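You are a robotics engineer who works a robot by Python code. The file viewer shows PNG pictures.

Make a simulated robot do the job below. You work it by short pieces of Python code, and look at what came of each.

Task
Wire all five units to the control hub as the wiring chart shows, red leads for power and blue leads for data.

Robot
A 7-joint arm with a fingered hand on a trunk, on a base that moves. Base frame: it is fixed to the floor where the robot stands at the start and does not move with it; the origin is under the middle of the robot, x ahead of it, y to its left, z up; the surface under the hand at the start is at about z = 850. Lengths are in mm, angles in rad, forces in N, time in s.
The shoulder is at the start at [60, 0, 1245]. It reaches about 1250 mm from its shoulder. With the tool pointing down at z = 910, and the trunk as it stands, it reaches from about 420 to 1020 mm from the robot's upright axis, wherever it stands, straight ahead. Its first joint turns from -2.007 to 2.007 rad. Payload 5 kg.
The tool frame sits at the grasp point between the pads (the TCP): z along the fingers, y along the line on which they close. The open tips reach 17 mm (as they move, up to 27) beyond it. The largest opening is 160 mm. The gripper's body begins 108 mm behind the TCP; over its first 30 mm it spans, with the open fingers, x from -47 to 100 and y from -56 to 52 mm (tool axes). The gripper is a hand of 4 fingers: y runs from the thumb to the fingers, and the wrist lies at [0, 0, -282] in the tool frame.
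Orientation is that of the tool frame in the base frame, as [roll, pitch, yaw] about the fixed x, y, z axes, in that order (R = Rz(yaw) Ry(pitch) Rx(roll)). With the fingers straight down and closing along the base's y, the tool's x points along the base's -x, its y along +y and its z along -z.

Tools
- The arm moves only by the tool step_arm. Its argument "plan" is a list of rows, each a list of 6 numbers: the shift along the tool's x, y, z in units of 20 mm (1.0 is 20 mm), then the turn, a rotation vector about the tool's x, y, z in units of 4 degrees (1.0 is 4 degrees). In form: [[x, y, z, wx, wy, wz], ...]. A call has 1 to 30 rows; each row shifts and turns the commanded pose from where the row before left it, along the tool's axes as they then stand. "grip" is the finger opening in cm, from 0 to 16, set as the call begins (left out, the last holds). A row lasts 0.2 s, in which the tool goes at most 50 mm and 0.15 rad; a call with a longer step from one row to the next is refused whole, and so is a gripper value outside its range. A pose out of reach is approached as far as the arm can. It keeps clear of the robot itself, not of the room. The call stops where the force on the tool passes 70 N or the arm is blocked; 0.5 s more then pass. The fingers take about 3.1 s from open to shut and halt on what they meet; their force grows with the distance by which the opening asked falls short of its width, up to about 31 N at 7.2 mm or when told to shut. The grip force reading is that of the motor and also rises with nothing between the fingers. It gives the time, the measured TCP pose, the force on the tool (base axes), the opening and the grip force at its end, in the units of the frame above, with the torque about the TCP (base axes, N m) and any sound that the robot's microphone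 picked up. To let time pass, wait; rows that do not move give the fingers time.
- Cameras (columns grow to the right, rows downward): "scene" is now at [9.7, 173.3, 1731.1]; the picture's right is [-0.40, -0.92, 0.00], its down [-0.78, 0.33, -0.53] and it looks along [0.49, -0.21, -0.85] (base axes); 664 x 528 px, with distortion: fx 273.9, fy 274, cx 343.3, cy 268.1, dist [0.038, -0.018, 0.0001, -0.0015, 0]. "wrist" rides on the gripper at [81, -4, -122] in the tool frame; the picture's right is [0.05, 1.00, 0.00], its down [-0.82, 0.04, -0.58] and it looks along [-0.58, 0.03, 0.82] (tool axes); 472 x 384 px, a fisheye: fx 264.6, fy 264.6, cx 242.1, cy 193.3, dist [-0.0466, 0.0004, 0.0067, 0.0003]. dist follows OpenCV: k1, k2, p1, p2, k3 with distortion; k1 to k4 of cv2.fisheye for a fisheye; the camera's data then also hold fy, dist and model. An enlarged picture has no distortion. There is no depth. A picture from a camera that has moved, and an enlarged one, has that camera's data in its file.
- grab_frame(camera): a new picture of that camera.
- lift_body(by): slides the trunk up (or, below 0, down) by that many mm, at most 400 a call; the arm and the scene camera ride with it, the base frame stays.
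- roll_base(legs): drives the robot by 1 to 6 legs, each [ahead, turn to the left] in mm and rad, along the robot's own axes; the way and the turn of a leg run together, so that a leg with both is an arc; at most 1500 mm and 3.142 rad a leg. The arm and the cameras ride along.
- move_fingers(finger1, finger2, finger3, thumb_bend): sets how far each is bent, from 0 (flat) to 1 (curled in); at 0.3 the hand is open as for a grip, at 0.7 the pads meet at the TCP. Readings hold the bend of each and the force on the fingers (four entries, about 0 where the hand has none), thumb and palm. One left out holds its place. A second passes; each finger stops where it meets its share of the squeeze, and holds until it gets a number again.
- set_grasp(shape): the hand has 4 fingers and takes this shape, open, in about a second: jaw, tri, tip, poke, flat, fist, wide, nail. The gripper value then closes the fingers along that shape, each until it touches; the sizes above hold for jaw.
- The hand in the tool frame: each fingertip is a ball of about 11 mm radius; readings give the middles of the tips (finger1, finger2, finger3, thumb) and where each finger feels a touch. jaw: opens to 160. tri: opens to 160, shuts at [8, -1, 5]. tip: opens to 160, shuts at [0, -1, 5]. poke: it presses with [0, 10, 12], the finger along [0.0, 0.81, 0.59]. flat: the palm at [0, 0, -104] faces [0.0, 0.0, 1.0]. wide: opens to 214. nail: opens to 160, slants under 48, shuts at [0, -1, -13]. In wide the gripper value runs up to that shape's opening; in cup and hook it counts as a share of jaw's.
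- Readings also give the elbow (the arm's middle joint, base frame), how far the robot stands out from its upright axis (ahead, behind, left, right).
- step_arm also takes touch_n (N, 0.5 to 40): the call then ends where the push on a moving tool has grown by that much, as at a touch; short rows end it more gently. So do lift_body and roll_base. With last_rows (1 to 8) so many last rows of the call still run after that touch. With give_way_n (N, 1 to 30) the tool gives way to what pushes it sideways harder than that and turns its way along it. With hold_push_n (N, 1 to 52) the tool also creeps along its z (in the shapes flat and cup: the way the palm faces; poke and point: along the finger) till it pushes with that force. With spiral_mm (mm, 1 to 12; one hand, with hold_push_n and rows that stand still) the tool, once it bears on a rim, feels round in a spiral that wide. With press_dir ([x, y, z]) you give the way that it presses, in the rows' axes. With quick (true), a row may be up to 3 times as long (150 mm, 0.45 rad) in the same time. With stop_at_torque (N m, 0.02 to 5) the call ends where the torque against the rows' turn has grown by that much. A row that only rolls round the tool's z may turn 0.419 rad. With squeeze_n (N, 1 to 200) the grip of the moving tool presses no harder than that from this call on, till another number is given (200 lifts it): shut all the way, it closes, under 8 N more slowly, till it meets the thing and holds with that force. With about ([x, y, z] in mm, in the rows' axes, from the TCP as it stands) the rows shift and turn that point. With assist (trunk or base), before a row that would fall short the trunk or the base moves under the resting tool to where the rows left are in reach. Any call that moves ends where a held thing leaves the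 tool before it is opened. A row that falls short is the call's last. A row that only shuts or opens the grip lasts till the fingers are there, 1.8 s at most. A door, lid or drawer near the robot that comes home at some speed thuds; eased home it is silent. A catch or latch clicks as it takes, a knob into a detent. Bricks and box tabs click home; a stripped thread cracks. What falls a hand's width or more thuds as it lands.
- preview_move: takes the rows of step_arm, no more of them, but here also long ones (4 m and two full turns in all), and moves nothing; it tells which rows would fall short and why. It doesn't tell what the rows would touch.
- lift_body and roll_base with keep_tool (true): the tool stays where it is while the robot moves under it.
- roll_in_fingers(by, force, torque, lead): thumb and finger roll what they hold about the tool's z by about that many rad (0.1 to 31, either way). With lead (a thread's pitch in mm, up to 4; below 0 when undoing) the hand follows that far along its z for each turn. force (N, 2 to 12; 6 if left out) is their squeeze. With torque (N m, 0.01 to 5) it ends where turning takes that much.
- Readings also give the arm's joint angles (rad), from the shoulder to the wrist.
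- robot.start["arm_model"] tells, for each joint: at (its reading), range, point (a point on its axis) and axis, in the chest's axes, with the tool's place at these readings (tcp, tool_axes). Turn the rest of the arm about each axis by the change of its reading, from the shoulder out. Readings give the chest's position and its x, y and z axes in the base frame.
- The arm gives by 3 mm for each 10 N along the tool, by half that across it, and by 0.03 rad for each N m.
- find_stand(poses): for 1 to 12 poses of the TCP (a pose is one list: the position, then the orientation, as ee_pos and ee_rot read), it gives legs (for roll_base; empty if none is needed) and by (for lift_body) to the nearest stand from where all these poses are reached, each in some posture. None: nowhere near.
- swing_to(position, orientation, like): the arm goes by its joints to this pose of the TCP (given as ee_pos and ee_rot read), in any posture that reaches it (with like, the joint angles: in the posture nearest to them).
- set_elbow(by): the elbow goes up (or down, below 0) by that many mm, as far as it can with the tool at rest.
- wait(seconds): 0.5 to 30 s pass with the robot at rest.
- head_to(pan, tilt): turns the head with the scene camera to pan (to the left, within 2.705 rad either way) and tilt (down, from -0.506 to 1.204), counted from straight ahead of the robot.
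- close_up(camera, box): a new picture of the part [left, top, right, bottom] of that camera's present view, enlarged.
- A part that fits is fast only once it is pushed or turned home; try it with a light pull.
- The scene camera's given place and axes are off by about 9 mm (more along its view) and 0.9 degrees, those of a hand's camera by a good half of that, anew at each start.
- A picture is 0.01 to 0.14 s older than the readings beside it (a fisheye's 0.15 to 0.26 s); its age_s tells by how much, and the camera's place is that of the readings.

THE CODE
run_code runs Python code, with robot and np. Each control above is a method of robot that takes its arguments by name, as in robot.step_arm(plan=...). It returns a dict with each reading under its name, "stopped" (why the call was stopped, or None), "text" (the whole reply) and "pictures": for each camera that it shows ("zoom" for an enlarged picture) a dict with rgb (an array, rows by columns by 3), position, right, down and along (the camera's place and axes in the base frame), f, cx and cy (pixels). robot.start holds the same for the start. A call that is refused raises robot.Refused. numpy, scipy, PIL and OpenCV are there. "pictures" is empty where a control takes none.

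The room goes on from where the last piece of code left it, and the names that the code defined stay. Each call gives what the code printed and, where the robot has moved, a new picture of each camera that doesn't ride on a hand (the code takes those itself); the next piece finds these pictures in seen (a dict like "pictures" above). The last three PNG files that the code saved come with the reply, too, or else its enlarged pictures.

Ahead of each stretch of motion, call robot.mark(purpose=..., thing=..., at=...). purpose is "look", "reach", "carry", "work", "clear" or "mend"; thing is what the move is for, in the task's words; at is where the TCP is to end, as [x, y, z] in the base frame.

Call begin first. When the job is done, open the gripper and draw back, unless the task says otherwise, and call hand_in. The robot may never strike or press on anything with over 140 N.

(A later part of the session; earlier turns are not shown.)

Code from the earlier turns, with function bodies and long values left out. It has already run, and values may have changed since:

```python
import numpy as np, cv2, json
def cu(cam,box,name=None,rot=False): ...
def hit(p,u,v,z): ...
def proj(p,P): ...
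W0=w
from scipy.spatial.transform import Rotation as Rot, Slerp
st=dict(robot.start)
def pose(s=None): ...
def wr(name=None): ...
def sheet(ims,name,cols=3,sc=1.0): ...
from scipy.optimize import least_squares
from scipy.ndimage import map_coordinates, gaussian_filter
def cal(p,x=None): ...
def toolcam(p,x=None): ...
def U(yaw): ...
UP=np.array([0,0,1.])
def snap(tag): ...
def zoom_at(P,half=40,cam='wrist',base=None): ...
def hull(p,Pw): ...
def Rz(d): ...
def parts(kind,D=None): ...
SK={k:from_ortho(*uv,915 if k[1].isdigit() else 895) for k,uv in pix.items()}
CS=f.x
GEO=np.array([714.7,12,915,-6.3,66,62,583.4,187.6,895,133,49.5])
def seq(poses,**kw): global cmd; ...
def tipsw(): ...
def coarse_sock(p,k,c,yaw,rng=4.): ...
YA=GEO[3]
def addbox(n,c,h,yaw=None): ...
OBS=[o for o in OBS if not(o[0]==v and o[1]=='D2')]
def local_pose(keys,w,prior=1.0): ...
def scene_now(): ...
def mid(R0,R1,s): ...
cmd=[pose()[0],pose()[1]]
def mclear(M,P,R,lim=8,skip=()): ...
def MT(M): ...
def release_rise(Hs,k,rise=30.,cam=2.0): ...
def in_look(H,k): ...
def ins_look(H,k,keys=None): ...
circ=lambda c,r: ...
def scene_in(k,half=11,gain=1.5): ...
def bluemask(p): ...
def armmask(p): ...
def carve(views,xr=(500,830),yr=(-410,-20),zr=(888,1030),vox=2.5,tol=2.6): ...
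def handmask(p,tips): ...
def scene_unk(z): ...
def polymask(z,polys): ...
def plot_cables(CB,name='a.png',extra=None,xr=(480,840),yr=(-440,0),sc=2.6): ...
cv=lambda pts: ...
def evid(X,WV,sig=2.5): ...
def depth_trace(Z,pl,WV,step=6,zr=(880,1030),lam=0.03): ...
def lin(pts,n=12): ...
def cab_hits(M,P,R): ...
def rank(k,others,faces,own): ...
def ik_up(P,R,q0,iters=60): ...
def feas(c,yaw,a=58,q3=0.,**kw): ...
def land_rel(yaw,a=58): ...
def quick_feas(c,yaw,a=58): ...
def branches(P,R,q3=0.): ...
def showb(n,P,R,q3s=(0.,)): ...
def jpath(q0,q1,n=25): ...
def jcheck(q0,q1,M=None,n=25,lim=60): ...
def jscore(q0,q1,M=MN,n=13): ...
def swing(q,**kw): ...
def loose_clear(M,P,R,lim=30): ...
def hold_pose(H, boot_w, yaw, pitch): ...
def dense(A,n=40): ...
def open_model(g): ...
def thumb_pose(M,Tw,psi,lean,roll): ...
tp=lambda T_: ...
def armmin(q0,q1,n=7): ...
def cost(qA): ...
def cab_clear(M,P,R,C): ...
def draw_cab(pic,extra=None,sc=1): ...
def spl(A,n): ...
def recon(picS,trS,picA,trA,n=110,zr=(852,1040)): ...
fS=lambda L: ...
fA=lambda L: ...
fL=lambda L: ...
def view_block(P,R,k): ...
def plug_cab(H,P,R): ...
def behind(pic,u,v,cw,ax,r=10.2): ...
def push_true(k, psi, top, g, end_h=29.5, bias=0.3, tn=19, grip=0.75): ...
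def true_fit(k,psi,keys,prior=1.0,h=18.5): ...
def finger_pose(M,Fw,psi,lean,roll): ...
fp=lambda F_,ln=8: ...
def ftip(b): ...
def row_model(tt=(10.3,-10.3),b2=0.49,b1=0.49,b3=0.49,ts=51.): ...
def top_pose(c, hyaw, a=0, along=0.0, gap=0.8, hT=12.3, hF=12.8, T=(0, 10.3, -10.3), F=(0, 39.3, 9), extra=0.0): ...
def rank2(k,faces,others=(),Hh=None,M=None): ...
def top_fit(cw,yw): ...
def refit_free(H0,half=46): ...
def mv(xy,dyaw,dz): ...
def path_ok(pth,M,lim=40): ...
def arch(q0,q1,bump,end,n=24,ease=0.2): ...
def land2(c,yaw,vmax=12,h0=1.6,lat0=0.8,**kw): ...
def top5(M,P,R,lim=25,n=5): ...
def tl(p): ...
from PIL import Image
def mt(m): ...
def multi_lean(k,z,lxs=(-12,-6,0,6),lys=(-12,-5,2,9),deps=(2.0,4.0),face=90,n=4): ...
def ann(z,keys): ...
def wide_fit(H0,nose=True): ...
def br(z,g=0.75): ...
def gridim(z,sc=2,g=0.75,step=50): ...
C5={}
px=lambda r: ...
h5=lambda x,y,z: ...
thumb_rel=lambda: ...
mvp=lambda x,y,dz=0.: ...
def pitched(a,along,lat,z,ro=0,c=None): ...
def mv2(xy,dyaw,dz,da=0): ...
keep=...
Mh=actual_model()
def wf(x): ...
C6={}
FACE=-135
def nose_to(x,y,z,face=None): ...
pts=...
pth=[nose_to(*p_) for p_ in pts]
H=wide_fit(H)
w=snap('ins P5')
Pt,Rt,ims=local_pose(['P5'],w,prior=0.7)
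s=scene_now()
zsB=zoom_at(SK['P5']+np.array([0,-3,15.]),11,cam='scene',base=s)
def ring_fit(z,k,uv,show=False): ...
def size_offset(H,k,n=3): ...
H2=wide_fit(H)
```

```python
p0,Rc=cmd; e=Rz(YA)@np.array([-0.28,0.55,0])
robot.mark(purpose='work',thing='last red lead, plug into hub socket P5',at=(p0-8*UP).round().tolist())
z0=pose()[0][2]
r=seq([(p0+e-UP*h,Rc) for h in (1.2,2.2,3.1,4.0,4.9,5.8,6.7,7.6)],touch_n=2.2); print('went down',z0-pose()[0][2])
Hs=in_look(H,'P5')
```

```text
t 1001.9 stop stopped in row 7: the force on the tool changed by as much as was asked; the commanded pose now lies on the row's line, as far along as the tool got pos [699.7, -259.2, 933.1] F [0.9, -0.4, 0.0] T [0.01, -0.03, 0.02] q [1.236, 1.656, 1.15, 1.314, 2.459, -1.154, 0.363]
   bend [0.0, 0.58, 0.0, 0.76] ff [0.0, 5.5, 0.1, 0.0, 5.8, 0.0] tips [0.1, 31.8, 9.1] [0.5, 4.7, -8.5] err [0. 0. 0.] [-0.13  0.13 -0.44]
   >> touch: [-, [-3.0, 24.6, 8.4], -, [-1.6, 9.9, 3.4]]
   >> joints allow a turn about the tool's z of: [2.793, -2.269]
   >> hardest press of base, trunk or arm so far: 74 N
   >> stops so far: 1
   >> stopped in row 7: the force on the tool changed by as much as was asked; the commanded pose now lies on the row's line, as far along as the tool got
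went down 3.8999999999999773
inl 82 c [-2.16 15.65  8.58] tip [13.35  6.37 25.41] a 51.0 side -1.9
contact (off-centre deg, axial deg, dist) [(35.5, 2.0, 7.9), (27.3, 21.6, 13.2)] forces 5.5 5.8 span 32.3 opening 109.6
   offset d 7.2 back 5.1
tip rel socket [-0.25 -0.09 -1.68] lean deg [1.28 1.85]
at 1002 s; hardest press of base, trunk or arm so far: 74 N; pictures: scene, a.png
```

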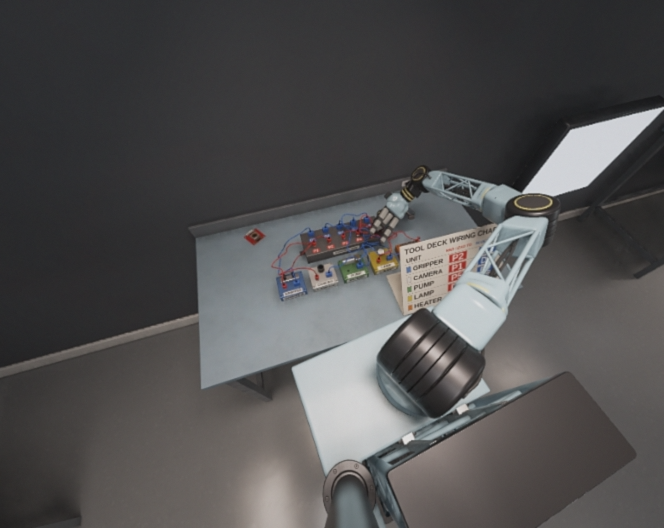

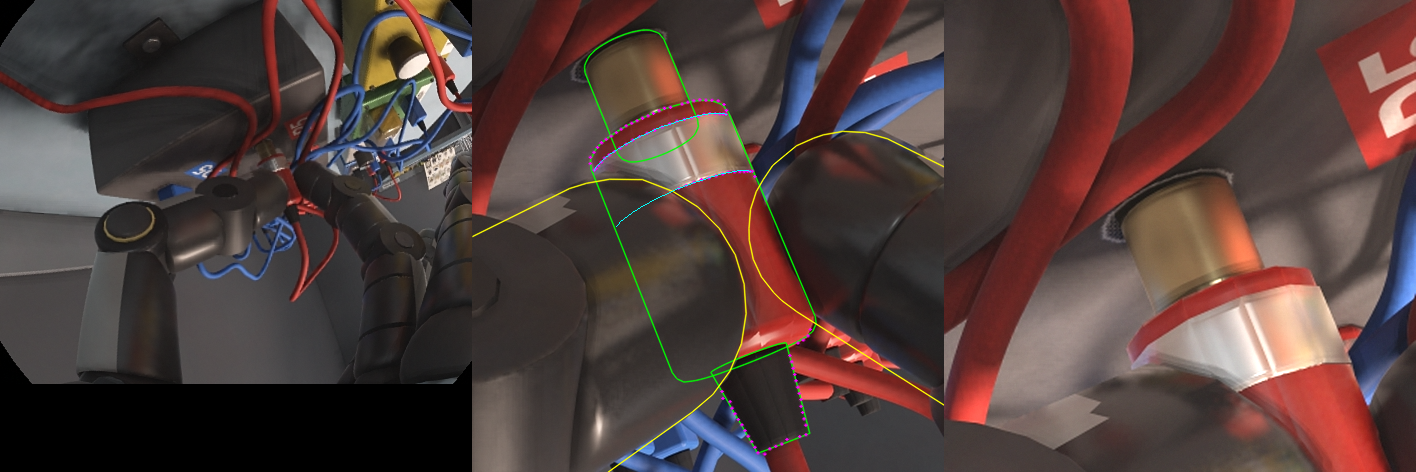

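```python
Hs=wide_fit(Hs); P,R=pose()
zz=zoom_at(SK['P5']+3*UP,16,base=cal(wr())); qt=toolcam(zz)
Image.fromarray(gridim(zz,g=0.65)).save('a.png')
nz=P+R@Hs['tip']
im=cv2.resize(br(zz,0.65),None,fx=2,fy=2,interpolation=cv2.INTER_CUBIC)
ring=np.array([nz+5.735*U(a) for a in range(0,361,6)]); cv2.polylines(im,[np.round((proj(qt,(ring-P)@R)+0.25)*2).astype(np.int32)],False,(0,255,255),1)
for P_ in parts('red')[:2]: cv2.polylines(im,[np.round((hull(qt,P_@Hs['R'].T+Hs['c'])+0.25)*2).astype(np.int32)],True,(0,255,0),1)
Image.fromarray(im).save('b.png')
for d_,nm in ((Rz(YA)@[1,0,0],'x'),(Rz(YA)@[0,1,0],'y'),(UP,'z')): print(nm,(proj(qt,(nz+d_-P)@R)-proj(qt,(nz-P)@R))*2)
```

```text
inl 106 c [-2.03 15.6   8.45] tip [13.74  6.26 25.01] a 50.3 side -2.3
contact (off-centre deg, axial deg, dist) [(35.6, 2.0, 7.9), (27.5, 20.8, 13.2)] forces 5.5 5.8 span 32.3 opening 109.6
   offset d 7.1 back 5.0
x [[-21.32  10.73]]
y [[5.69 6.87]]
z [[ 8.84 20.56]]
at 1002 s; hardest press of base, trunk or arm so far: 74 N; pictures: a.png, b.png
```

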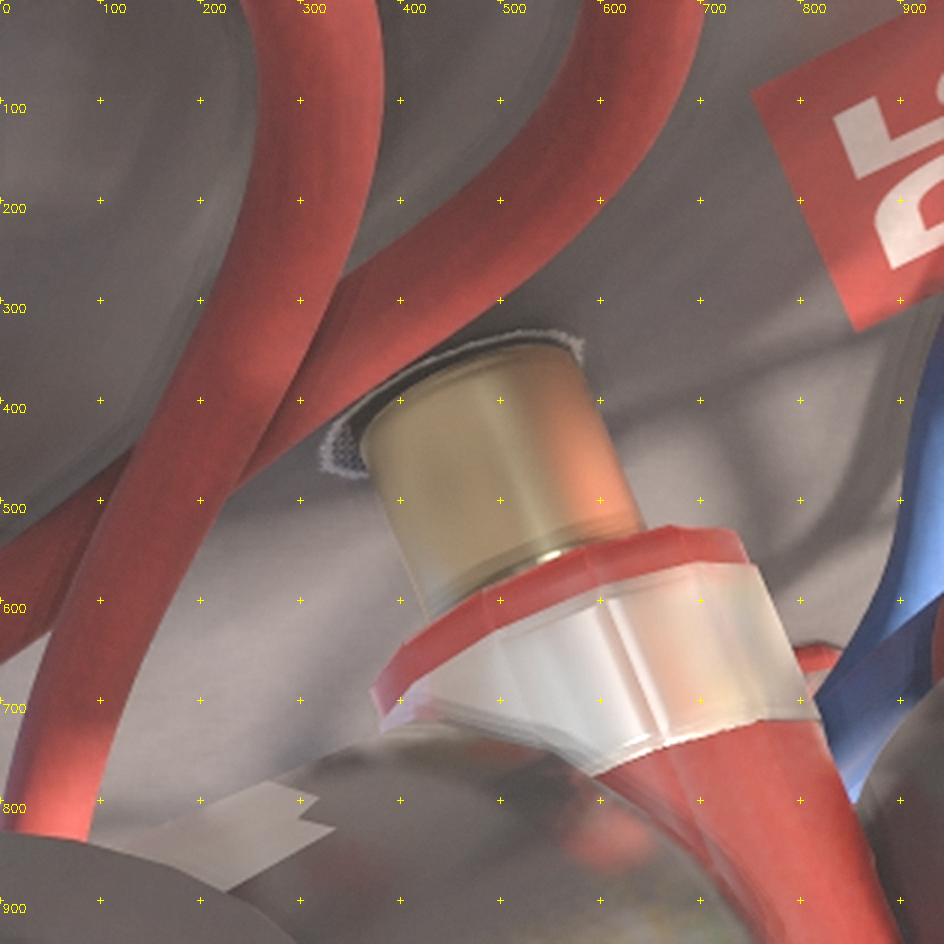

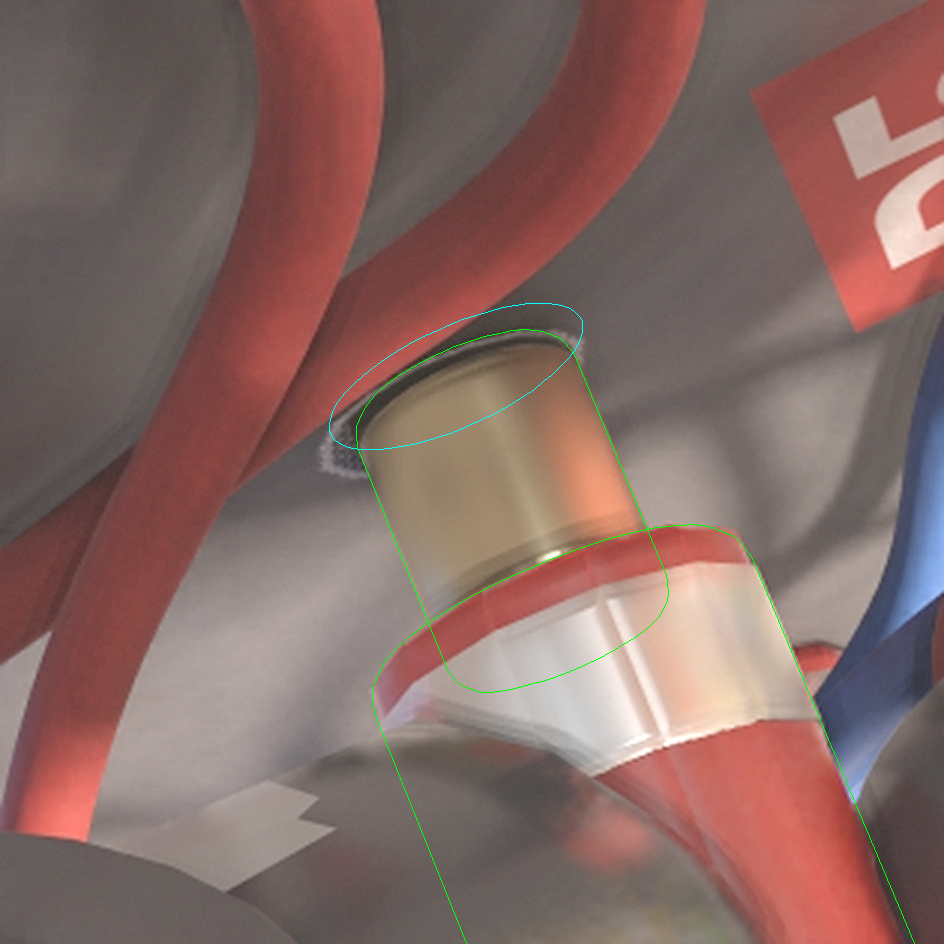

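```python
p0,Rc=cmd; print(p0,pose()[0]); e=Rz(YA)@np.array([0.4,-1.3,0]); z0=pose()[0].copy()
r=seq([(p0+e*0.7+UP*0.2,Rc),(p0+e,Rc)]+[(p0+e-UP*h,Rc) for h in (0.8,1.6,2.4,3.2)],touch_n=2.5); print('moved',(pose()[0]-z0)@Rz(YA))
Hs=in_look(Hs,'P5')
```

```text
[ 699.7 -259.2  933.1] [ 699.7 -259.2  933.1]
t 1003.8 stop stopped in row 6: the force on the tool changed by as much as was asked; the commanded pose now lies on the row's line, as far along as the tool got pos [699.1, -260.8, 930.9] F [-0.4, 0.2, -0.2] T [0.02, 0.04, -0.03] q [1.234, 1.662, 1.15, 1.307, 2.459, -1.155, 0.358]
   bend [0.0, 0.59, 0.0, 0.76] ff [0.0, 5.2, 0.0, 0.1, 5.1, 0.0] tips [0.1, 31.8, 9.1] [0.3, 5.0, -9.0] err [0. 0. 0.] [-0.13  0.13 -0.44]
   >> touch: [-, [-3.2, 25.4, 7.9], -, [-2.6, 9.7, 2.6]]
   >> joints allow a turn about the tool's z of: [2.793, -2.094]
   >> hardest press of base, trunk or arm so far: 74 N
   >> stops so far: 1
   >> stopped in row 6: the force on the tool changed by as much as was asked; the commanded pose now lies on the row's line, as far along as the tool got
moved [-0.42 -1.66 -2.2 ]
inl 80 c [-3.05 15.68  8.77] tip [12.36  6.81 25.92] a 51.4 side -0.8
contact (off-centre deg, axial deg, dist) [(35.3, -4.7, 7.3), (30.8, 20.8, 12.8)] forces 5.2 5.1 span 32.3 opening 109.3
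   offset d 8.0 back 5.0
tip rel socket [-0.6  -0.59 -3.48] lean deg [1.86 0.78]
at 1004 s; hardest press of base, trunk or arm so far: 74 N; pictures: scene, a.png
```

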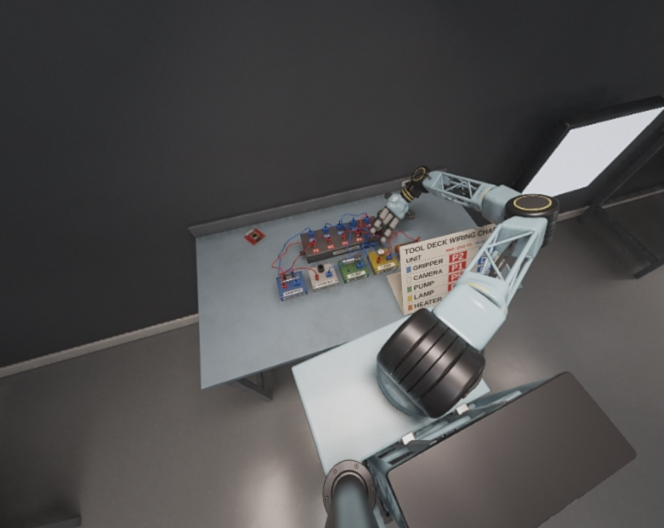

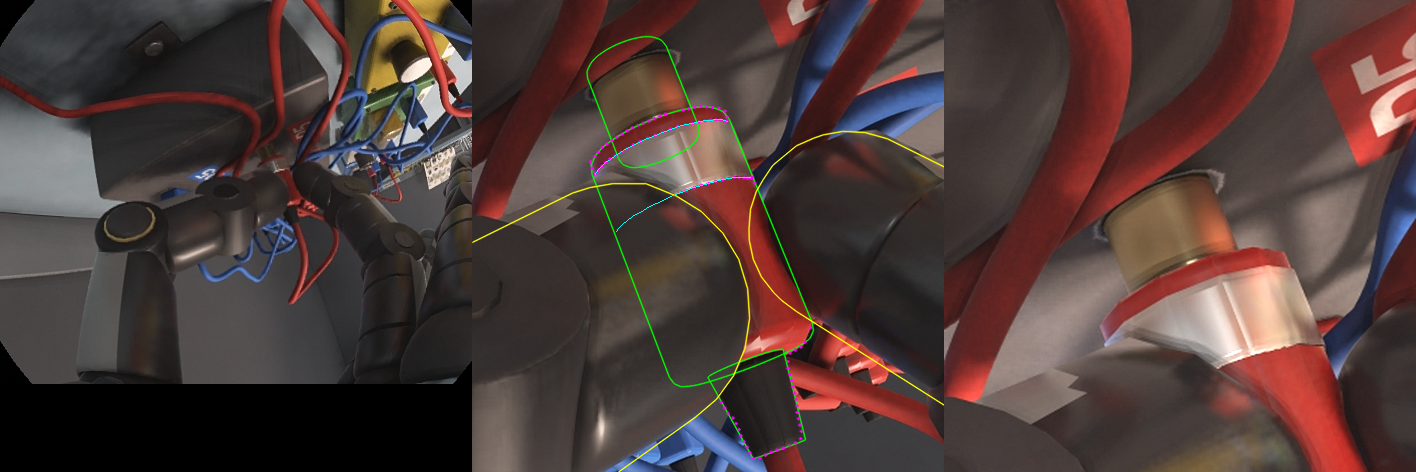

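```python
p0,Rc=cmd; z0=pose()[0].copy()
r=seq([(p0-UP*h,Rc) for h in (0.9,1.8,2.6,3.4)],touch_n=4.5); print('moved',(pose()[0]-z0)@Rz(YA))
Hs=in_look(Hs,'P5')
```

```text
t 1005.0 stop None pos [700.7, -262.0, 929.9] F [0.0, -0.5, 4.5] T [0.06, 0.01, 0.04] q [1.232, 1.665, 1.15, 1.302, 2.461, -1.157, 0.356]
   bend [0.0, 0.59, 0.0, 0.76] ff [0.1, 5.7, 0.0, 0.0, 5.8, 0.0] tips [0.1, 31.8, 9.1] [0.3, 5.0, -9.0] err [ 1.6 -1.2  2.4] [ 0.06  0.07 -0.43]
   >> touch: [-, [-3.7, 24.8, 7.4], -, [-2.5, 8.9, 2.5]]
   >> joints allow a turn about the tool's z of: [2.793, -2.094]
   >> hardest press of base, trunk or arm so far: 74 N
   >> stops so far: 1
moved [ 1.72 -1.02 -1.  ]
inl 79 c [-3.51 15.99  8.76] tip [11.61  7.12 26.16] a 52.3 side -0.5
contact (off-centre deg, axial deg, dist) [(34.2, -7.1, 8.1), (32.4, 23.6, 12.5)] forces 5.7 5.8 span 32.3 opening 109.1
   offset d 8.2 back 4.7
tip rel socket [ 1.22 -1.   -4.05] lean deg [ 1.36 -0.21]
at 1005 s; hardest press of base, trunk or arm so far: 74 N; pictures: scene, a.png
```

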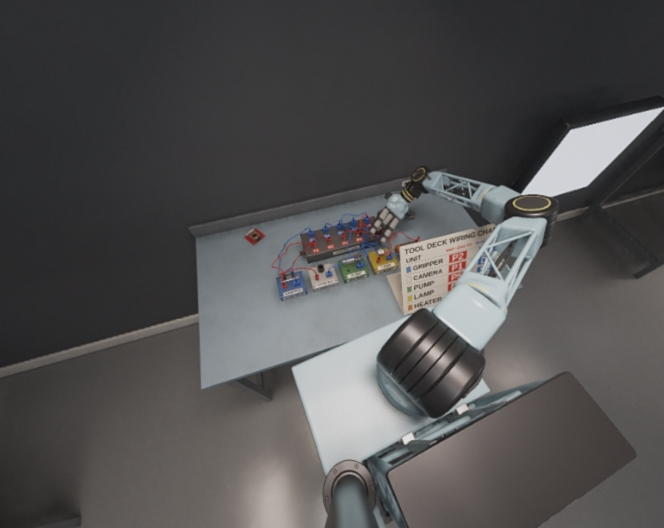

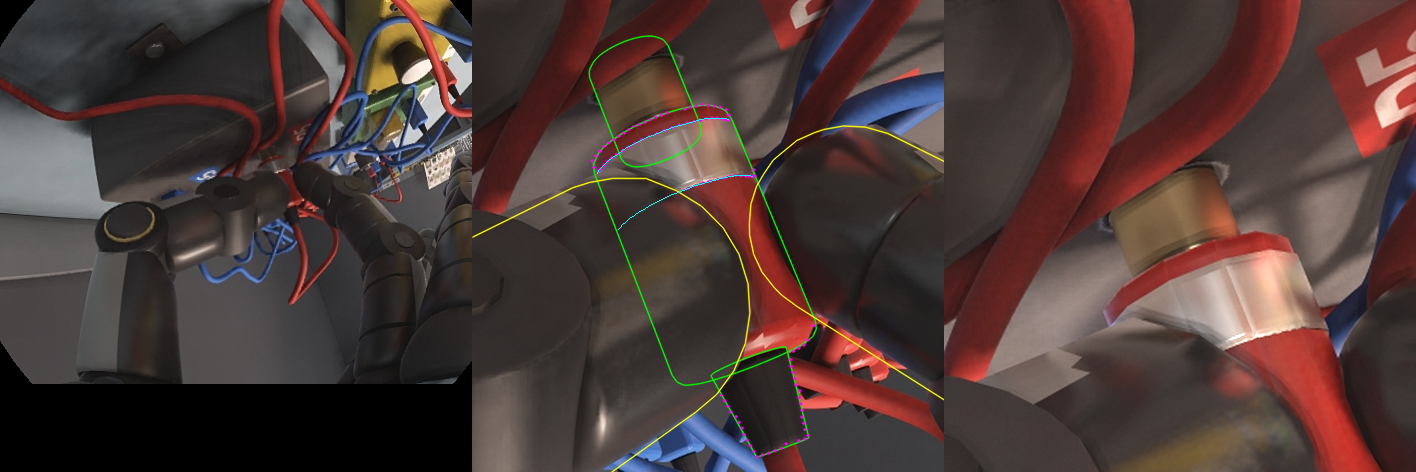

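```python
p0,Rc=cmd; z0=pose()[0].copy()
r=seq([(p0-UP*h,Rc) for h in (0.7,1.4,2.0)],touch_n=3.2); print('moved',(pose()[0]-z0)@Rz(YA))
Hs=in_look(Hs,'P5')
```

```text
t 1005.9 stop None pos [699.3, -262.6, 928.3] F [0.8, -1.6, 3.7] T [0.09, 0.05, 0.0] q [1.232, 1.667, 1.148, 1.3, 2.459, -1.157, 0.354]
   bend [0.0, 0.59, 0.0, 0.76] ff [0.1, 5.6, 0.0, 0.0, 6.8, 0.0] tips [0.1, 31.8, 9.1] [0.3, 5.0, -9.0] err [ 0.2 -1.8  2.8] [ 0.02  0.04 -0.64]
   >> touch: [-, [-3.3, 25.2, 7.7], -, [-2.6, 10.1, 4.6]]
   >> joints allow a turn about the tool's z of: [2.793, -2.094]
   >> hardest press of base, trunk or arm so far: 74 N
   >> stops so far: 1
moved [-1.33 -0.75 -1.6 ]
inl 79 c [-3.78 16.24  8.09] tip [12.05  7.71 25.03] a 50.1 side -0.3
contact (off-centre deg, axial deg, dist) [(34.3, -6.5, 7.6), (30.8, 22.7, 14.8)] forces 5.6 6.8 span 32.3 opening 109.1
   offset d 8.1 back 3.7
tip rel socket [-0.92 -2.35 -4.91] lean deg [3.01 1.14]
at 1006 s; hardest press of base, trunk or arm so far: 74 N; pictures: scene, a.png
```

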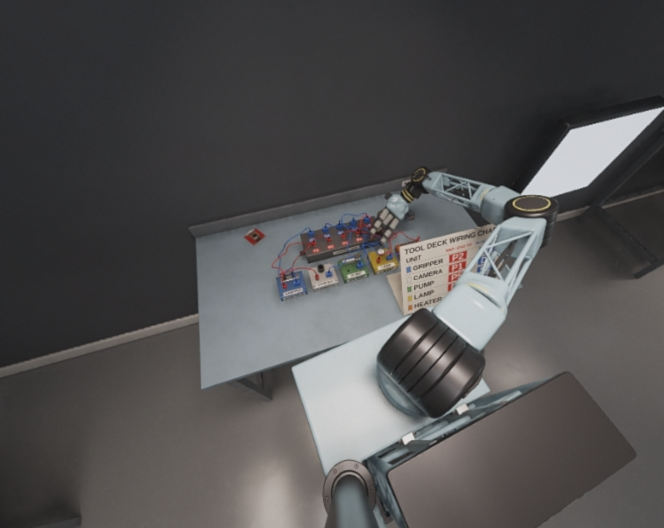

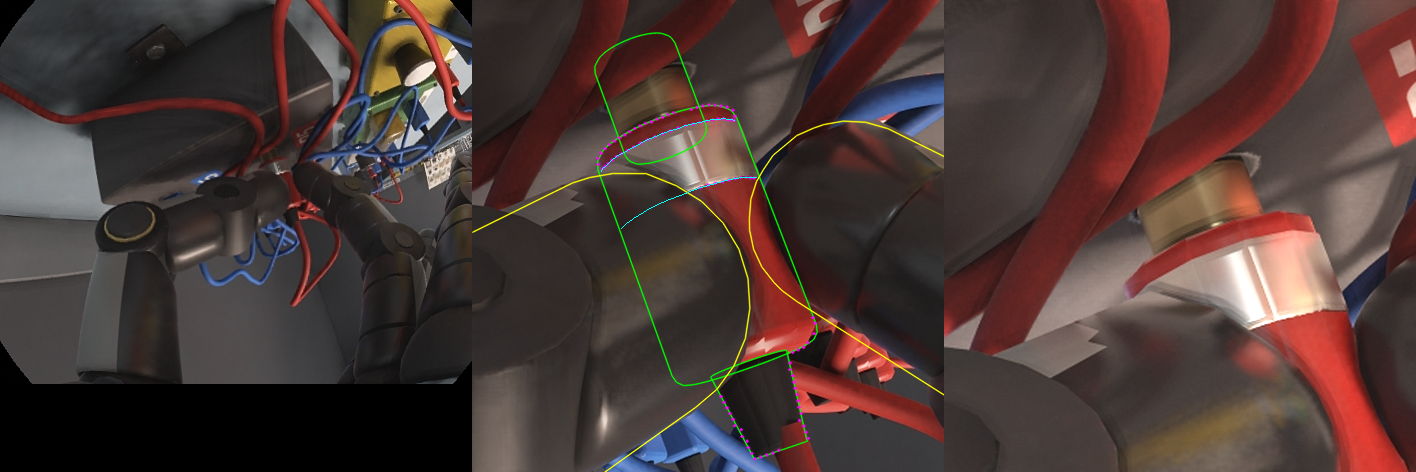

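```python
robot.mark(purpose='clear',thing='last red lead, plug standing in hub socket P5',at=(pose()[0]+30*UP).round().tolist())
cmd[0]=cmd[0].copy()
P0,R0=release_rise(Hs,'P5',cam=3.0)
w=snap('x'); P,R=pose(); uu,vv=proj(toolcam(W0),R.T@(SK['P5']+20*UP-P))[0]; z=cu('wrist',[int(uu-46),int(vv-46),int(uu+46),int(vv+46)])
Hn=multi_lean('P5',z,lxs=(-6,0,6),lys=(-6,0,6),deps=(4.5,),face=FACE)
ax=R@Hn['R'][:,0]; top=P+R@(Hn['c']-14*Hn['R'][:,0]); mouth=top+ax*(SK['P5'][2]-top[2])/ax[2]; print('top',top-SK['P5'],'mouth',mouth-SK['P5'])
Hn['top']=top; Hn['top2']=top-(mouth-SK['P5']); s=scene_now(); sheet([w,Hn['im'],zoom_at(SK['P5']+np.array([0,-3,15.]),14,cam='scene',base=s)],'a.png',3)
```

```text
t 1007.0 stop None pos [698.1, -262.4, 925.3] F [0.0, -0.5, 1.19] T [0.02, -0.01, 0.03] q [1.23, 1.669, 1.147, 1.3, 2.457, -1.154, 0.353]
   bend [0.0, 0.51, 0.0, 0.76] ff [0.0, 0.0, 0.0, 0.1, 0.4, 0.1] tips [-0.6, 47.2, 9.3] [0.3, 5.0, -9.0] err [-1.  -1.6 -0.2] [-0.15  0.03 -0.57]
   >> touch: [-, -, -, [-3.3, 12.9, 0.1]]
   >> hardest press of base, trunk or arm so far: 74 N
   >> stops so far: 1
t 1008.2 stop None pos [699.6, -266.2, 955.3] F [0.3, 0.6, -0.1] T [0.02, -0.03, 0.0] q [1.246, 1.63, 1.164, 1.33, 2.47, -1.169, 0.375]
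   bend [0.0, 0.51, 0.0, 0.76] ff [0.0, 0.0, 0.2, 0.0, 0.0, 0.1] tips [-0.3, 48.4, 6.5] [0.3, 5.0, -9.0] err [ 0.9  -1.18 -0.2 ] [-0.19 -0.   -0.6 ]
   >> joints allow a turn about the tool's z of: [2.793, -2.443]
   >> hardest press of base, trunk or arm so far: 74 N
   >> stops so far: 1
-119 (6, 6, 4.5) c [ 9.8  7.  32.6] tip-SK [ 1.2 -1.1 -6.9] lean [1.2 3.1]
-120 (0, -6, 4.5) c [ 9.8  7.  32.6] tip-SK [ 1.2 -1.1 -6.9] lean [1.2 3.1]
-120 (6, -6, 4.5) c [ 9.8  7.  32.6] tip-SK [ 1.2 -1.1 -7. ] lean [1.2 3.1]
-121 (6, 0, 4.5) c [ 9.9  7.  32.6] tip-SK [ 1.2 -1.1 -6.9] lean [1.3 3.1]
top [ 2.    0.98 31.69] mouth [ 1.31 -0.76  0.  ]
at 1008 s; hardest press of base, trunk or arm so far: 74 N; pictures: scene, a.png
```

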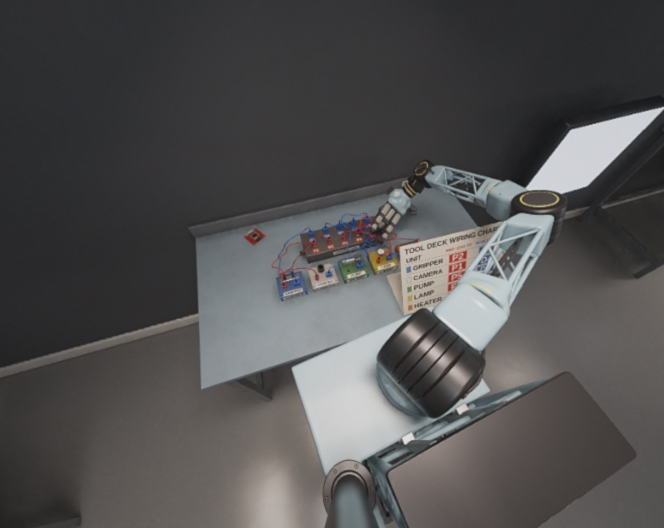

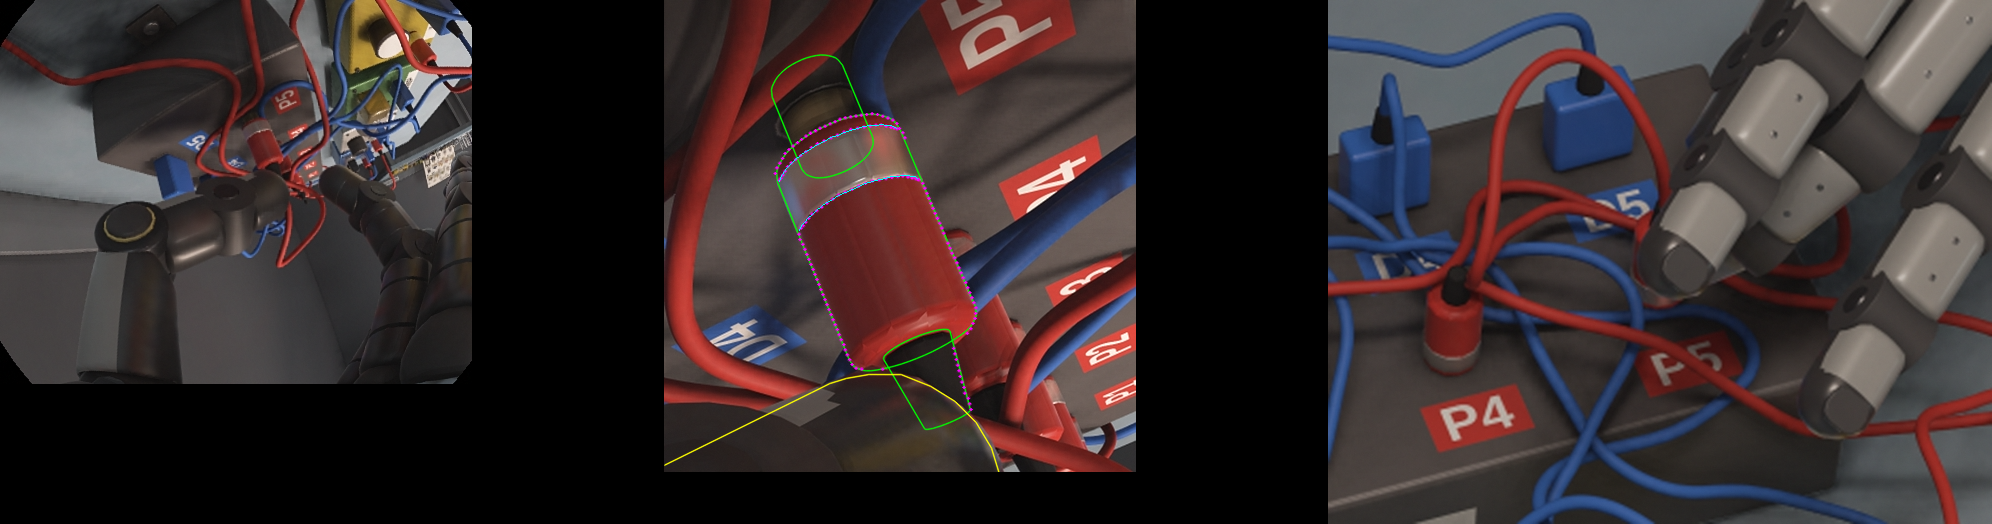

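```python
wB=w; zwB=cu('wrist',[180,30,360,210]); zsB=zoom_at(SK['P5']+np.array([-12,0,15.]),15,cam='scene',base=s)
Image.fromarray(gridim(zwB,g=0.65)).save('a.png'); Image.fromarray(gridim(zsB)).save('b.png')
print(proj(cal(zwB),SK['P5'])*2,proj(cal(zsB,CS),[SK['P5'],SK['P4'],SK['P4']+38*UP])*2,(cal(zwB)['position']-SK['P5'])@Rz(YA))
print(((tipsw()-SK['P5'])@Rz(YA)).round())
```

```text
[[346.16 553.23]] [[642.46 538.09]
 [226.47 644.72]
 [234.94 480.26]] [ -17.31 -148.26   76.73]
[[-108.   -4.   83.]
 [ -28.    3.   58.]
 [ -78.   33.  120.]
 [   9.  -24.   52.]]
at 1008 s; hardest press of base, trunk or arm so far: 74 N; pictures: a.png, b.png
```

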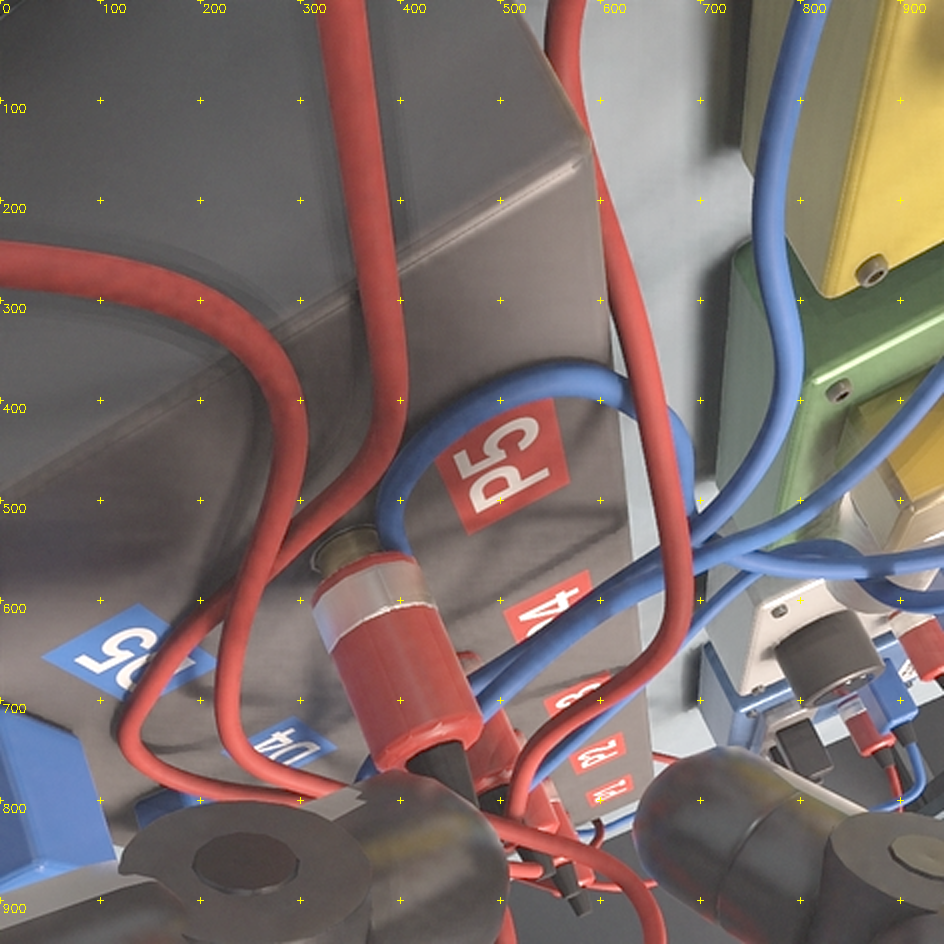

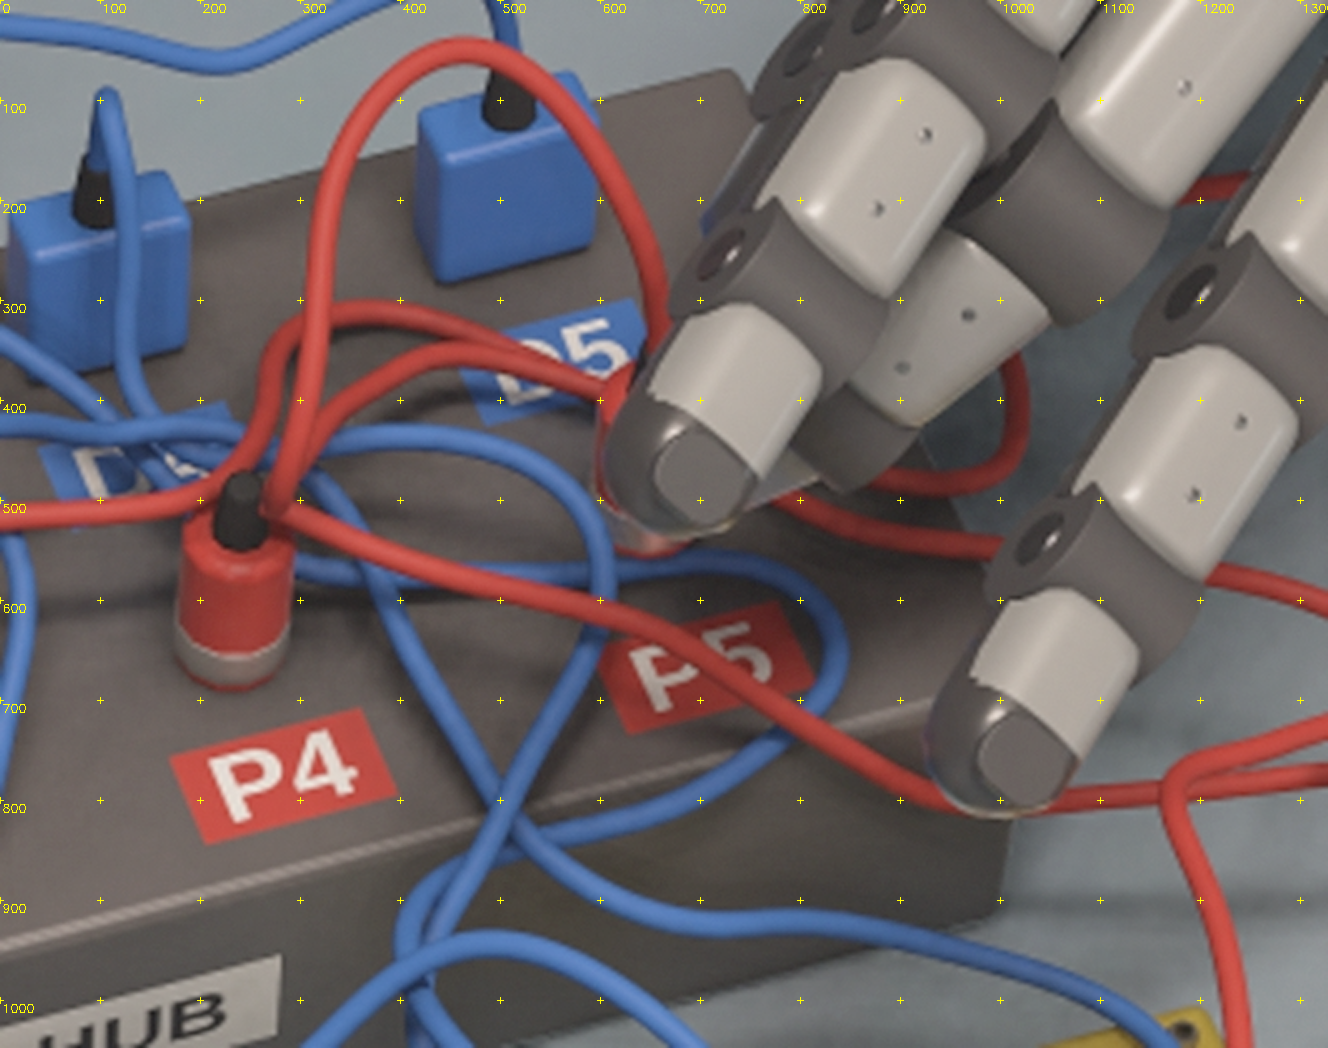

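```python
qW=cal(zwB); qS=cal(zsB,CS); oW=np.array([350,553])/2-proj(qW,SK['P5'])[0]; oS=np.array([242,477])/2-proj(qS,SK['P4']+38*UP)[0]; print(oW,oS)
TR4={'B2':([(620,570),(690,563),(750,567),(805,595),(833,650),(815,705),(760,755),(690,798),(600,828)],[(405,570),(390,520),(400,465),(440,420),(500,388),(570,372),(630,392),(675,435),(685,490),(680,540)]),
     'RH':([(280,512),(360,548),(460,580),(570,603),(660,640),(750,700),(850,760),(930,797)],[(515,810),(530,760),(580,712),(650,665),(678,590),(672,500),(650,390),(620,280),(590,160),(565,60)]),
     'B4':([(340,440),(430,435),(520,455),(580,500),(603,570),(590,650),(545,740),(500,820),(455,900)],[(470,700),(530,660),(600,610),(680,565),(740,540),(810,495),(880,430),(940,375)]),
     'own':([(290,480),(330,415),(400,368),(470,350),(540,367),(600,388)],[(340,795),(260,768),(227,720),(235,640),(265,550),(290,460),(285,390),(245,325)])}
C7={}
for k,(ts,tw) in TR4.items():
    C,e=recon(qS,np.array(ts)/2-oS,qW,np.array(tw)/2-oW,n=36,zr=(895,965)); C7[k]=C; rel=(C-SK['P5'])@Rz(YA)
    i=np.argmin(np.linalg.norm(rel[:,:2],axis=1)); print(k,'err %.1f'%e,'closest',rel[i].round(0),[tuple(int(v) for v in p.round()) for p in rel[::3]])
print('B2 on the plane, scene:',[tuple(((hit(qS,*(np.array(p_)/2-oS),SK['P5'][2]+2)-SK['P5'])@Rz(YA))[:2].round().astype(int)) for p_ in [(310,568),(400,578),(500,577),(620,570),(690,563),(750,567),(805,595),(833,650),(815,705),(760,755),(690,798),(600,828)]])
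print('RL on the plane, wrist:',[tuple(((hit(qW,*(np.array(p_)/2-oW),SK['P5'][2]+3)-SK['P5'])@Rz(YA))[:2].round().astype(int)) for p_ in [(200,625),(280,550),(340,495),(385,440),(392,380),(380,290)]])
```

```text
[ 1.92 -0.12] [ 3.53 -1.63]
B2 err 1.0 closest [-6.  2.  1.] [(-5, 7, 1), (-7, 0, 1), (-9, -7, 1), (-12, -14, 0), (-18, -18, 0), (-26, -19, 0), (-34, -15, -1), (-39, -9, -2), (-47, 0, 4), (-48, 7, 2), (-50, 14, 2), (-51, 22, 2)]
RH err 1.3 closest [-28.  28.  29.] [(-4, 61, 33), (-8, 54, 29), (-13, 47, 27), (-19, 40, 27), (-24, 33, 28), (-31, 26, 30), (-36, 19, 29), (-40, 12, 24), (-43, 4, 17), (-45, -4, 8), (-46, -13, -2), (-47, -22, -11)]
B4 err 2.6 closest [-5. 17. 24.] [(13, 46, 24), (12, 37, 24), (8, 29, 24), (3, 22, 24), (-5, 17, 24), (-15, 16, 23), (-23, 18, 20), (-31, 23, 18), (-37, 29, 15), (-43, 35, 12), (-49, 42, 10), (-55, 48, 8)]
own err 0.9 closest [24. -0.  7.] [(36, 44, -12), (38, 42, -8), (38, 39, -3), (38, 35, 1), (36, 32, 6), (35, 28, 9), (33, 24, 13), (32, 20, 14), (31, 15, 13), (30, 11, 11), (28, 6, 9), (25, 2, 8)]
B2 on the plane, scene: [(np.int64(8), np.int64(51)), (np.int64(2), np.int64(39)), (np.int64(-2), np.int64(25)), (np.int64(-6), np.int64(7)), (np.int64(-8), np.int64(-3)), (np.int64(-12), np.int64(-11)), (np.int64(-19), np.int64(-17)), (np.int64(-30), np.int64(-17)), (np.int64(-39), np.int64(-11)), (np.int64(-45), np.int64(0)), (np.int64(-50), np.int64(12)), (np.int64(-51), np.int64(27))]
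RL on the plane, wrist: [(np.int64(23), np.int64(-8)), (np.int64(7), np.int64(-16)), (np.int64(-4), np.int64(-21)), (np.int64(-12), np.int64(-27)), (np.int64(-16), np.int64(-37)), (np.int64(-19), np.int64(-51))]
at 1008 s; hardest press of base, trunk or arm so far: 74 N; pictures: none, as the robot has not moved
```

```python
CABX=np.vstack(keep+[C7[k] for k in ('RH','B4','B2')]+[C6['RL']]+[C5['B3'][C5['B3'][:,2]>911]])
addbox('plugP5',SK['P5']+[0,0,20],[7.6,7.6,14]); addbox('bootP5',SK['P5']+[0,0,40],[3.7,3.7,6])
GO=11; Mo=open_model(GO); PS,LN,RO=-112,10,5
for ro in (5,-5):
    Pq,Rq=finger_pose(Mo,h5(-25,-2,13.5),PS,LN,ro); print(ro,'thumb',((Pq+Rq@Mo['T']-SK['P5'])@Rz(YA)).round())
for xy in ((-25,-2,13.8),(-40,-5,13.8),(-56,-8,9)):
    Pq,Rq=finger_pose(Mo,h5(*xy),PS,LN,RO); print(xy,mclear(MT(Mo),Pq,Rq,lim=22),cab_hits(Mo,Pq,Rq))
p0,R0=cmd[0].copy(),cmd[1]; F0=np.array(st['fingertips'][1]); Pq,Rq=finger_pose(Mo,h5(-25,-2,44),PS,LN,RO); Fw0=p0+R0@F0; n=10; pth=[]
print('turn',np.degrees(Rot.from_matrix(R0.T@Rq).magnitude()))
for i in range(1,n+1):
    s_=i/n; Rk=mid(R0,Rq,min(1,i/7)); Fk=F0+(Mo['F']-F0)*min(1,i/8); Fw=Fw0+(h5(-25,-2,44)-Fw0)*[s_,s_,max(0,2*s_-1)]+UP*6*np.sin(np.pi*min(1,s_*1.3)); pth.append((Fw-Rk@Fk,Rk))
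qs=path_ok(pth,Mo,lim=10); print(np.array(qs).round(2))
```

```text
5 thumb [102. -38.  27.]
-5 thumb [103. -38.   4.]
(-25, -2, 13.8) {'f2/hub': -1.2, 'thumb/hub': 19.6, 'f1/bulb': 19.5, 'f2/plugP5': 7.1, 'f2/bootP5': 17.6} {}
(-40, -5, 13.8) {'f2/hub': -0.1, 'thumb/hub': 12.6, 'f1/bulb': 18.9, 'thumb/plugD5': 21.7} {'f2': -6}
(-56, -8, 9) {'f2/hub': 5.8, 'thumb/hub': 7.7, 'f1/bulb': 14.9, 'f1/plugLd': 16.3, 'thumb/plugD5': 19.3, 'f1/bootLd': 14.8} {'f2': -1}
turn 41.7853348485079
arm axis distances {} end q [ 1.08  1.27  0.94  1.67  1.96 -0.75  0.7 ] elbow [ 317. -413. 1507.]
  max dq 0.10 max step 6 mm 0.10 rad {'thumb/hub': (7.9, '1/10'), 'f2/plugP5': (9.8, '10/10')}
[[ 1.23  1.58  1.15  1.38  2.41 -1.12  0.39]
 [ 1.22  1.53  1.13  1.43  2.35 -1.06  0.42]
 [ 1.21  1.47  1.1   1.49  2.29 -1.    0.45]
 [ 1.19  1.42  1.08  1.54  2.22 -0.94  0.5 ]
 [ 1.17  1.36  1.04  1.59  2.15 -0.88  0.55]
 [ 1.13  1.31  1.    1.64  2.06 -0.82  0.62]
 [ 1.09  1.25  0.94  1.69  1.97 -0.76  0.71]
 [ 1.09  1.26  0.94  1.68  1.97 -0.76  0.71]
 [ 1.09  1.27  0.94  1.68  1.96 -0.75  0.71]
 [ 1.08  1.27  0.94  1.67  1.96 -0.75  0.7 ]]
at 1008 s; hardest press of base, trunk or arm so far: 74 N; pictures: none, as the robot has not moved
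```

```python
robot.mark(purpose='mend',thing='blue cable caught under the red plug at hub socket P5',at=finger_pose(Mo,h5(-25,-2,13),PS,LN,RO)[0].round().tolist())
r=seq(pth+[pth[-1]],grip=GO); print(st['fingertips'])
f2rel=lambda:(tipsw()[1]-SK['P5'])@Rz(YA)
w=snap('sw2'); s=scene_now(); print(f2rel()); P,R=pose()
uu,vv=proj(toolcam(W0),R.T@(SK['P5']+20*UP-P))[0]; z=cu('wrist',[int(uu-46),int(vv-46),int(uu+46),int(vv+46)])
Hn=multi_lean('P5',z,lxs=(-3,3),lys=(-3,3),deps=(4.5,),face=PS,n=2)
sheet([w,br(zoom_at(SK['P5']+np.array([-15,0,10.]),60,base=cal(w))),zoom_at(SK['P5']+np.array([-12,0,15.]),16,cam='scene',base=s)],'a.png',3)
```

```text
t 1010.7 stop None pos [723.0, -272.2, 967.5] F [0.3, -0.2, 0.1] T [-0.03, -0.03, 0.02] q [1.079, 1.278, 0.922, 1.665, 1.963, -0.742, 0.705]
   bend [0.01, 0.43, 0.02, 0.43] ff [0.0, 0.1, 0.1, 0.0, 0.0, 0.0] tips [0.7, 65.1, 6.8] [0.2, -67.1, 4.2] err [-0.45 -1.8   0.58] [ 0.14  0.19 -0.4 ]
   >> joints allow a turn about the tool's z of: [2.793, -3.665]
   >> hardest press of base, trunk or arm so far: 74 N
   >> stops so far: 1
[[30.2, 124.3, -14.5], [0.7, 65.1, 6.8], [-30.2, 122.7, -12.8], [0.2, -67.1, 4.2]]
[-24.39  -4.18  44.  ]
73 (3, 3, 4.5) c [-4.7 44.7 35.5] tip-SK [-0.1 -0.8 -6.3] lean [0.6 0.5]
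73 (-3, 3, 4.5) c [-4.7 44.7 35.6] tip-SK [-0.1 -0.8 -6.3] lean [0.6 0.6]
at 1011 s; hardest press of base, trunk or arm so far: 74 N; pictures: scene, a.png
```

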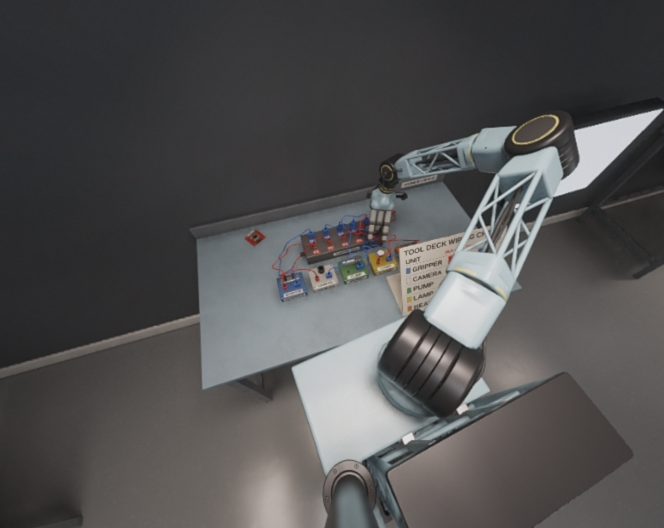

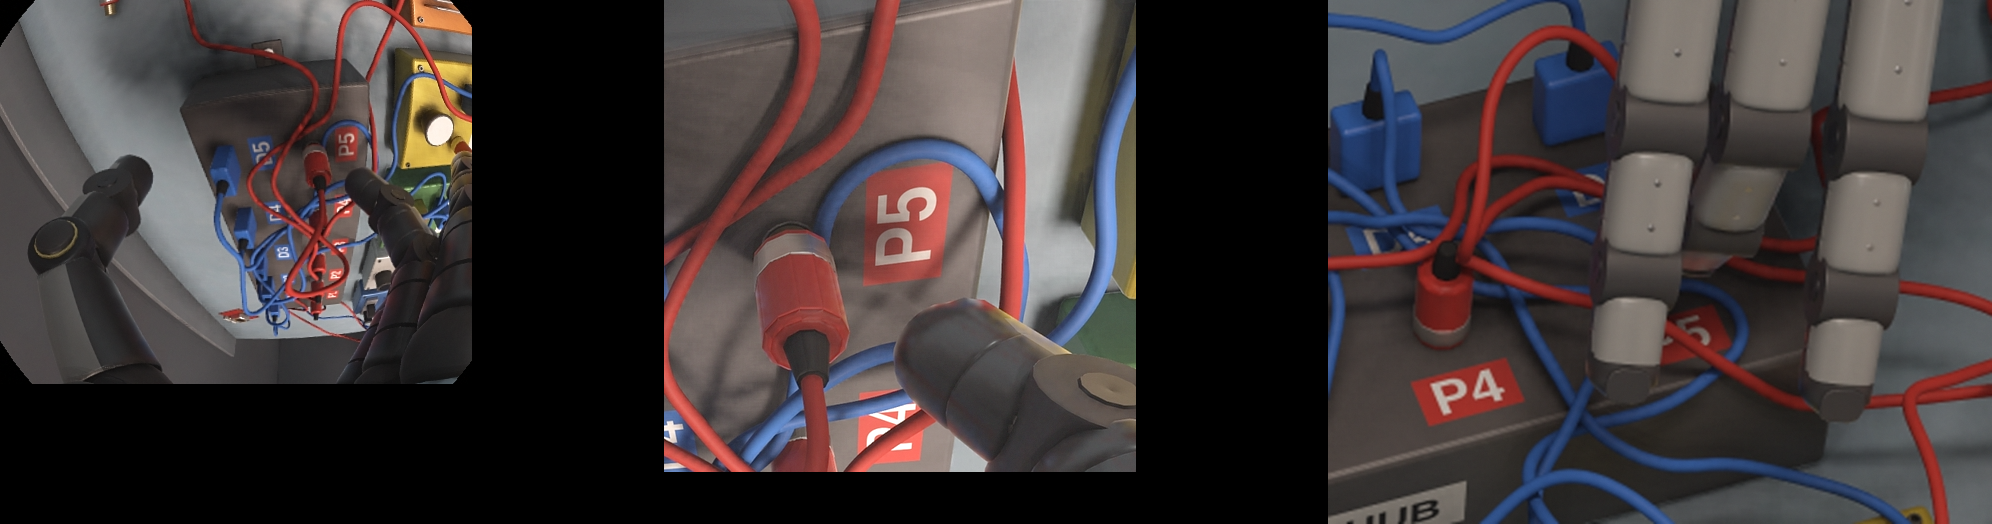

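```python
p0,Rc=cmd; d=Rz(YA)@np.array([0,0.8,0])
r=seq([(p0+d*0.6-UP*8,Rc),(p0+d-UP*18,Rc),(p0+d-UP*26,Rc)]+[(p0+d-UP*(26+1.3*i),Rc) for i in range(1,8)],touch_n=2.5)
print(f2rel(),st['finger forces'])
w=snap('sw2'); sheet([w,br(zoom_at(SK['P5']+np.array([-15,0,5.]),55,base=cal(w)))],'a.png',2)
```

```text
t 1013.8 stop stopped in row 10: the force on the tool changed by as much as was asked; the commanded pose now lies on the row's line, as far along as the tool got pos [724.3, -271.2, 933.6] F [-0.3, 0.7, 1.2] T [0.04, 0.05, -0.03] q [1.058, 1.319, 0.89, 1.639, 1.937, -0.716, 0.71]
   bend [0.01, 0.43, 0.02, 0.43] ff [0.0, 1.3, 0.0, 0.0, 0.0, 0.0] tips [-0.7, 65.1, 6.6] [0.2, -67.1, 4.2] err [0. 0. 0.] [ 0.13  0.31 -0.32]
   >> touch: [-, [6.0, 69.1, 17.7], -, -]
   >> joints allow a turn about the tool's z of: [2.793, -3.665]
   >> hardest press of base, trunk or arm so far: 74 N
   >> stops so far: 1
   >> stopped in row 10: the force on the tool changed by as much as was asked; the commanded pose now lies on the row's line, as far along as the tool got
[-22.91  -1.83  10.67] [0.0, 1.3, 0.0, 0.0, 0.0, 0.0]
at 1014 s; hardest press of base, trunk or arm so far: 74 N; pictures: scene, a.png
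```

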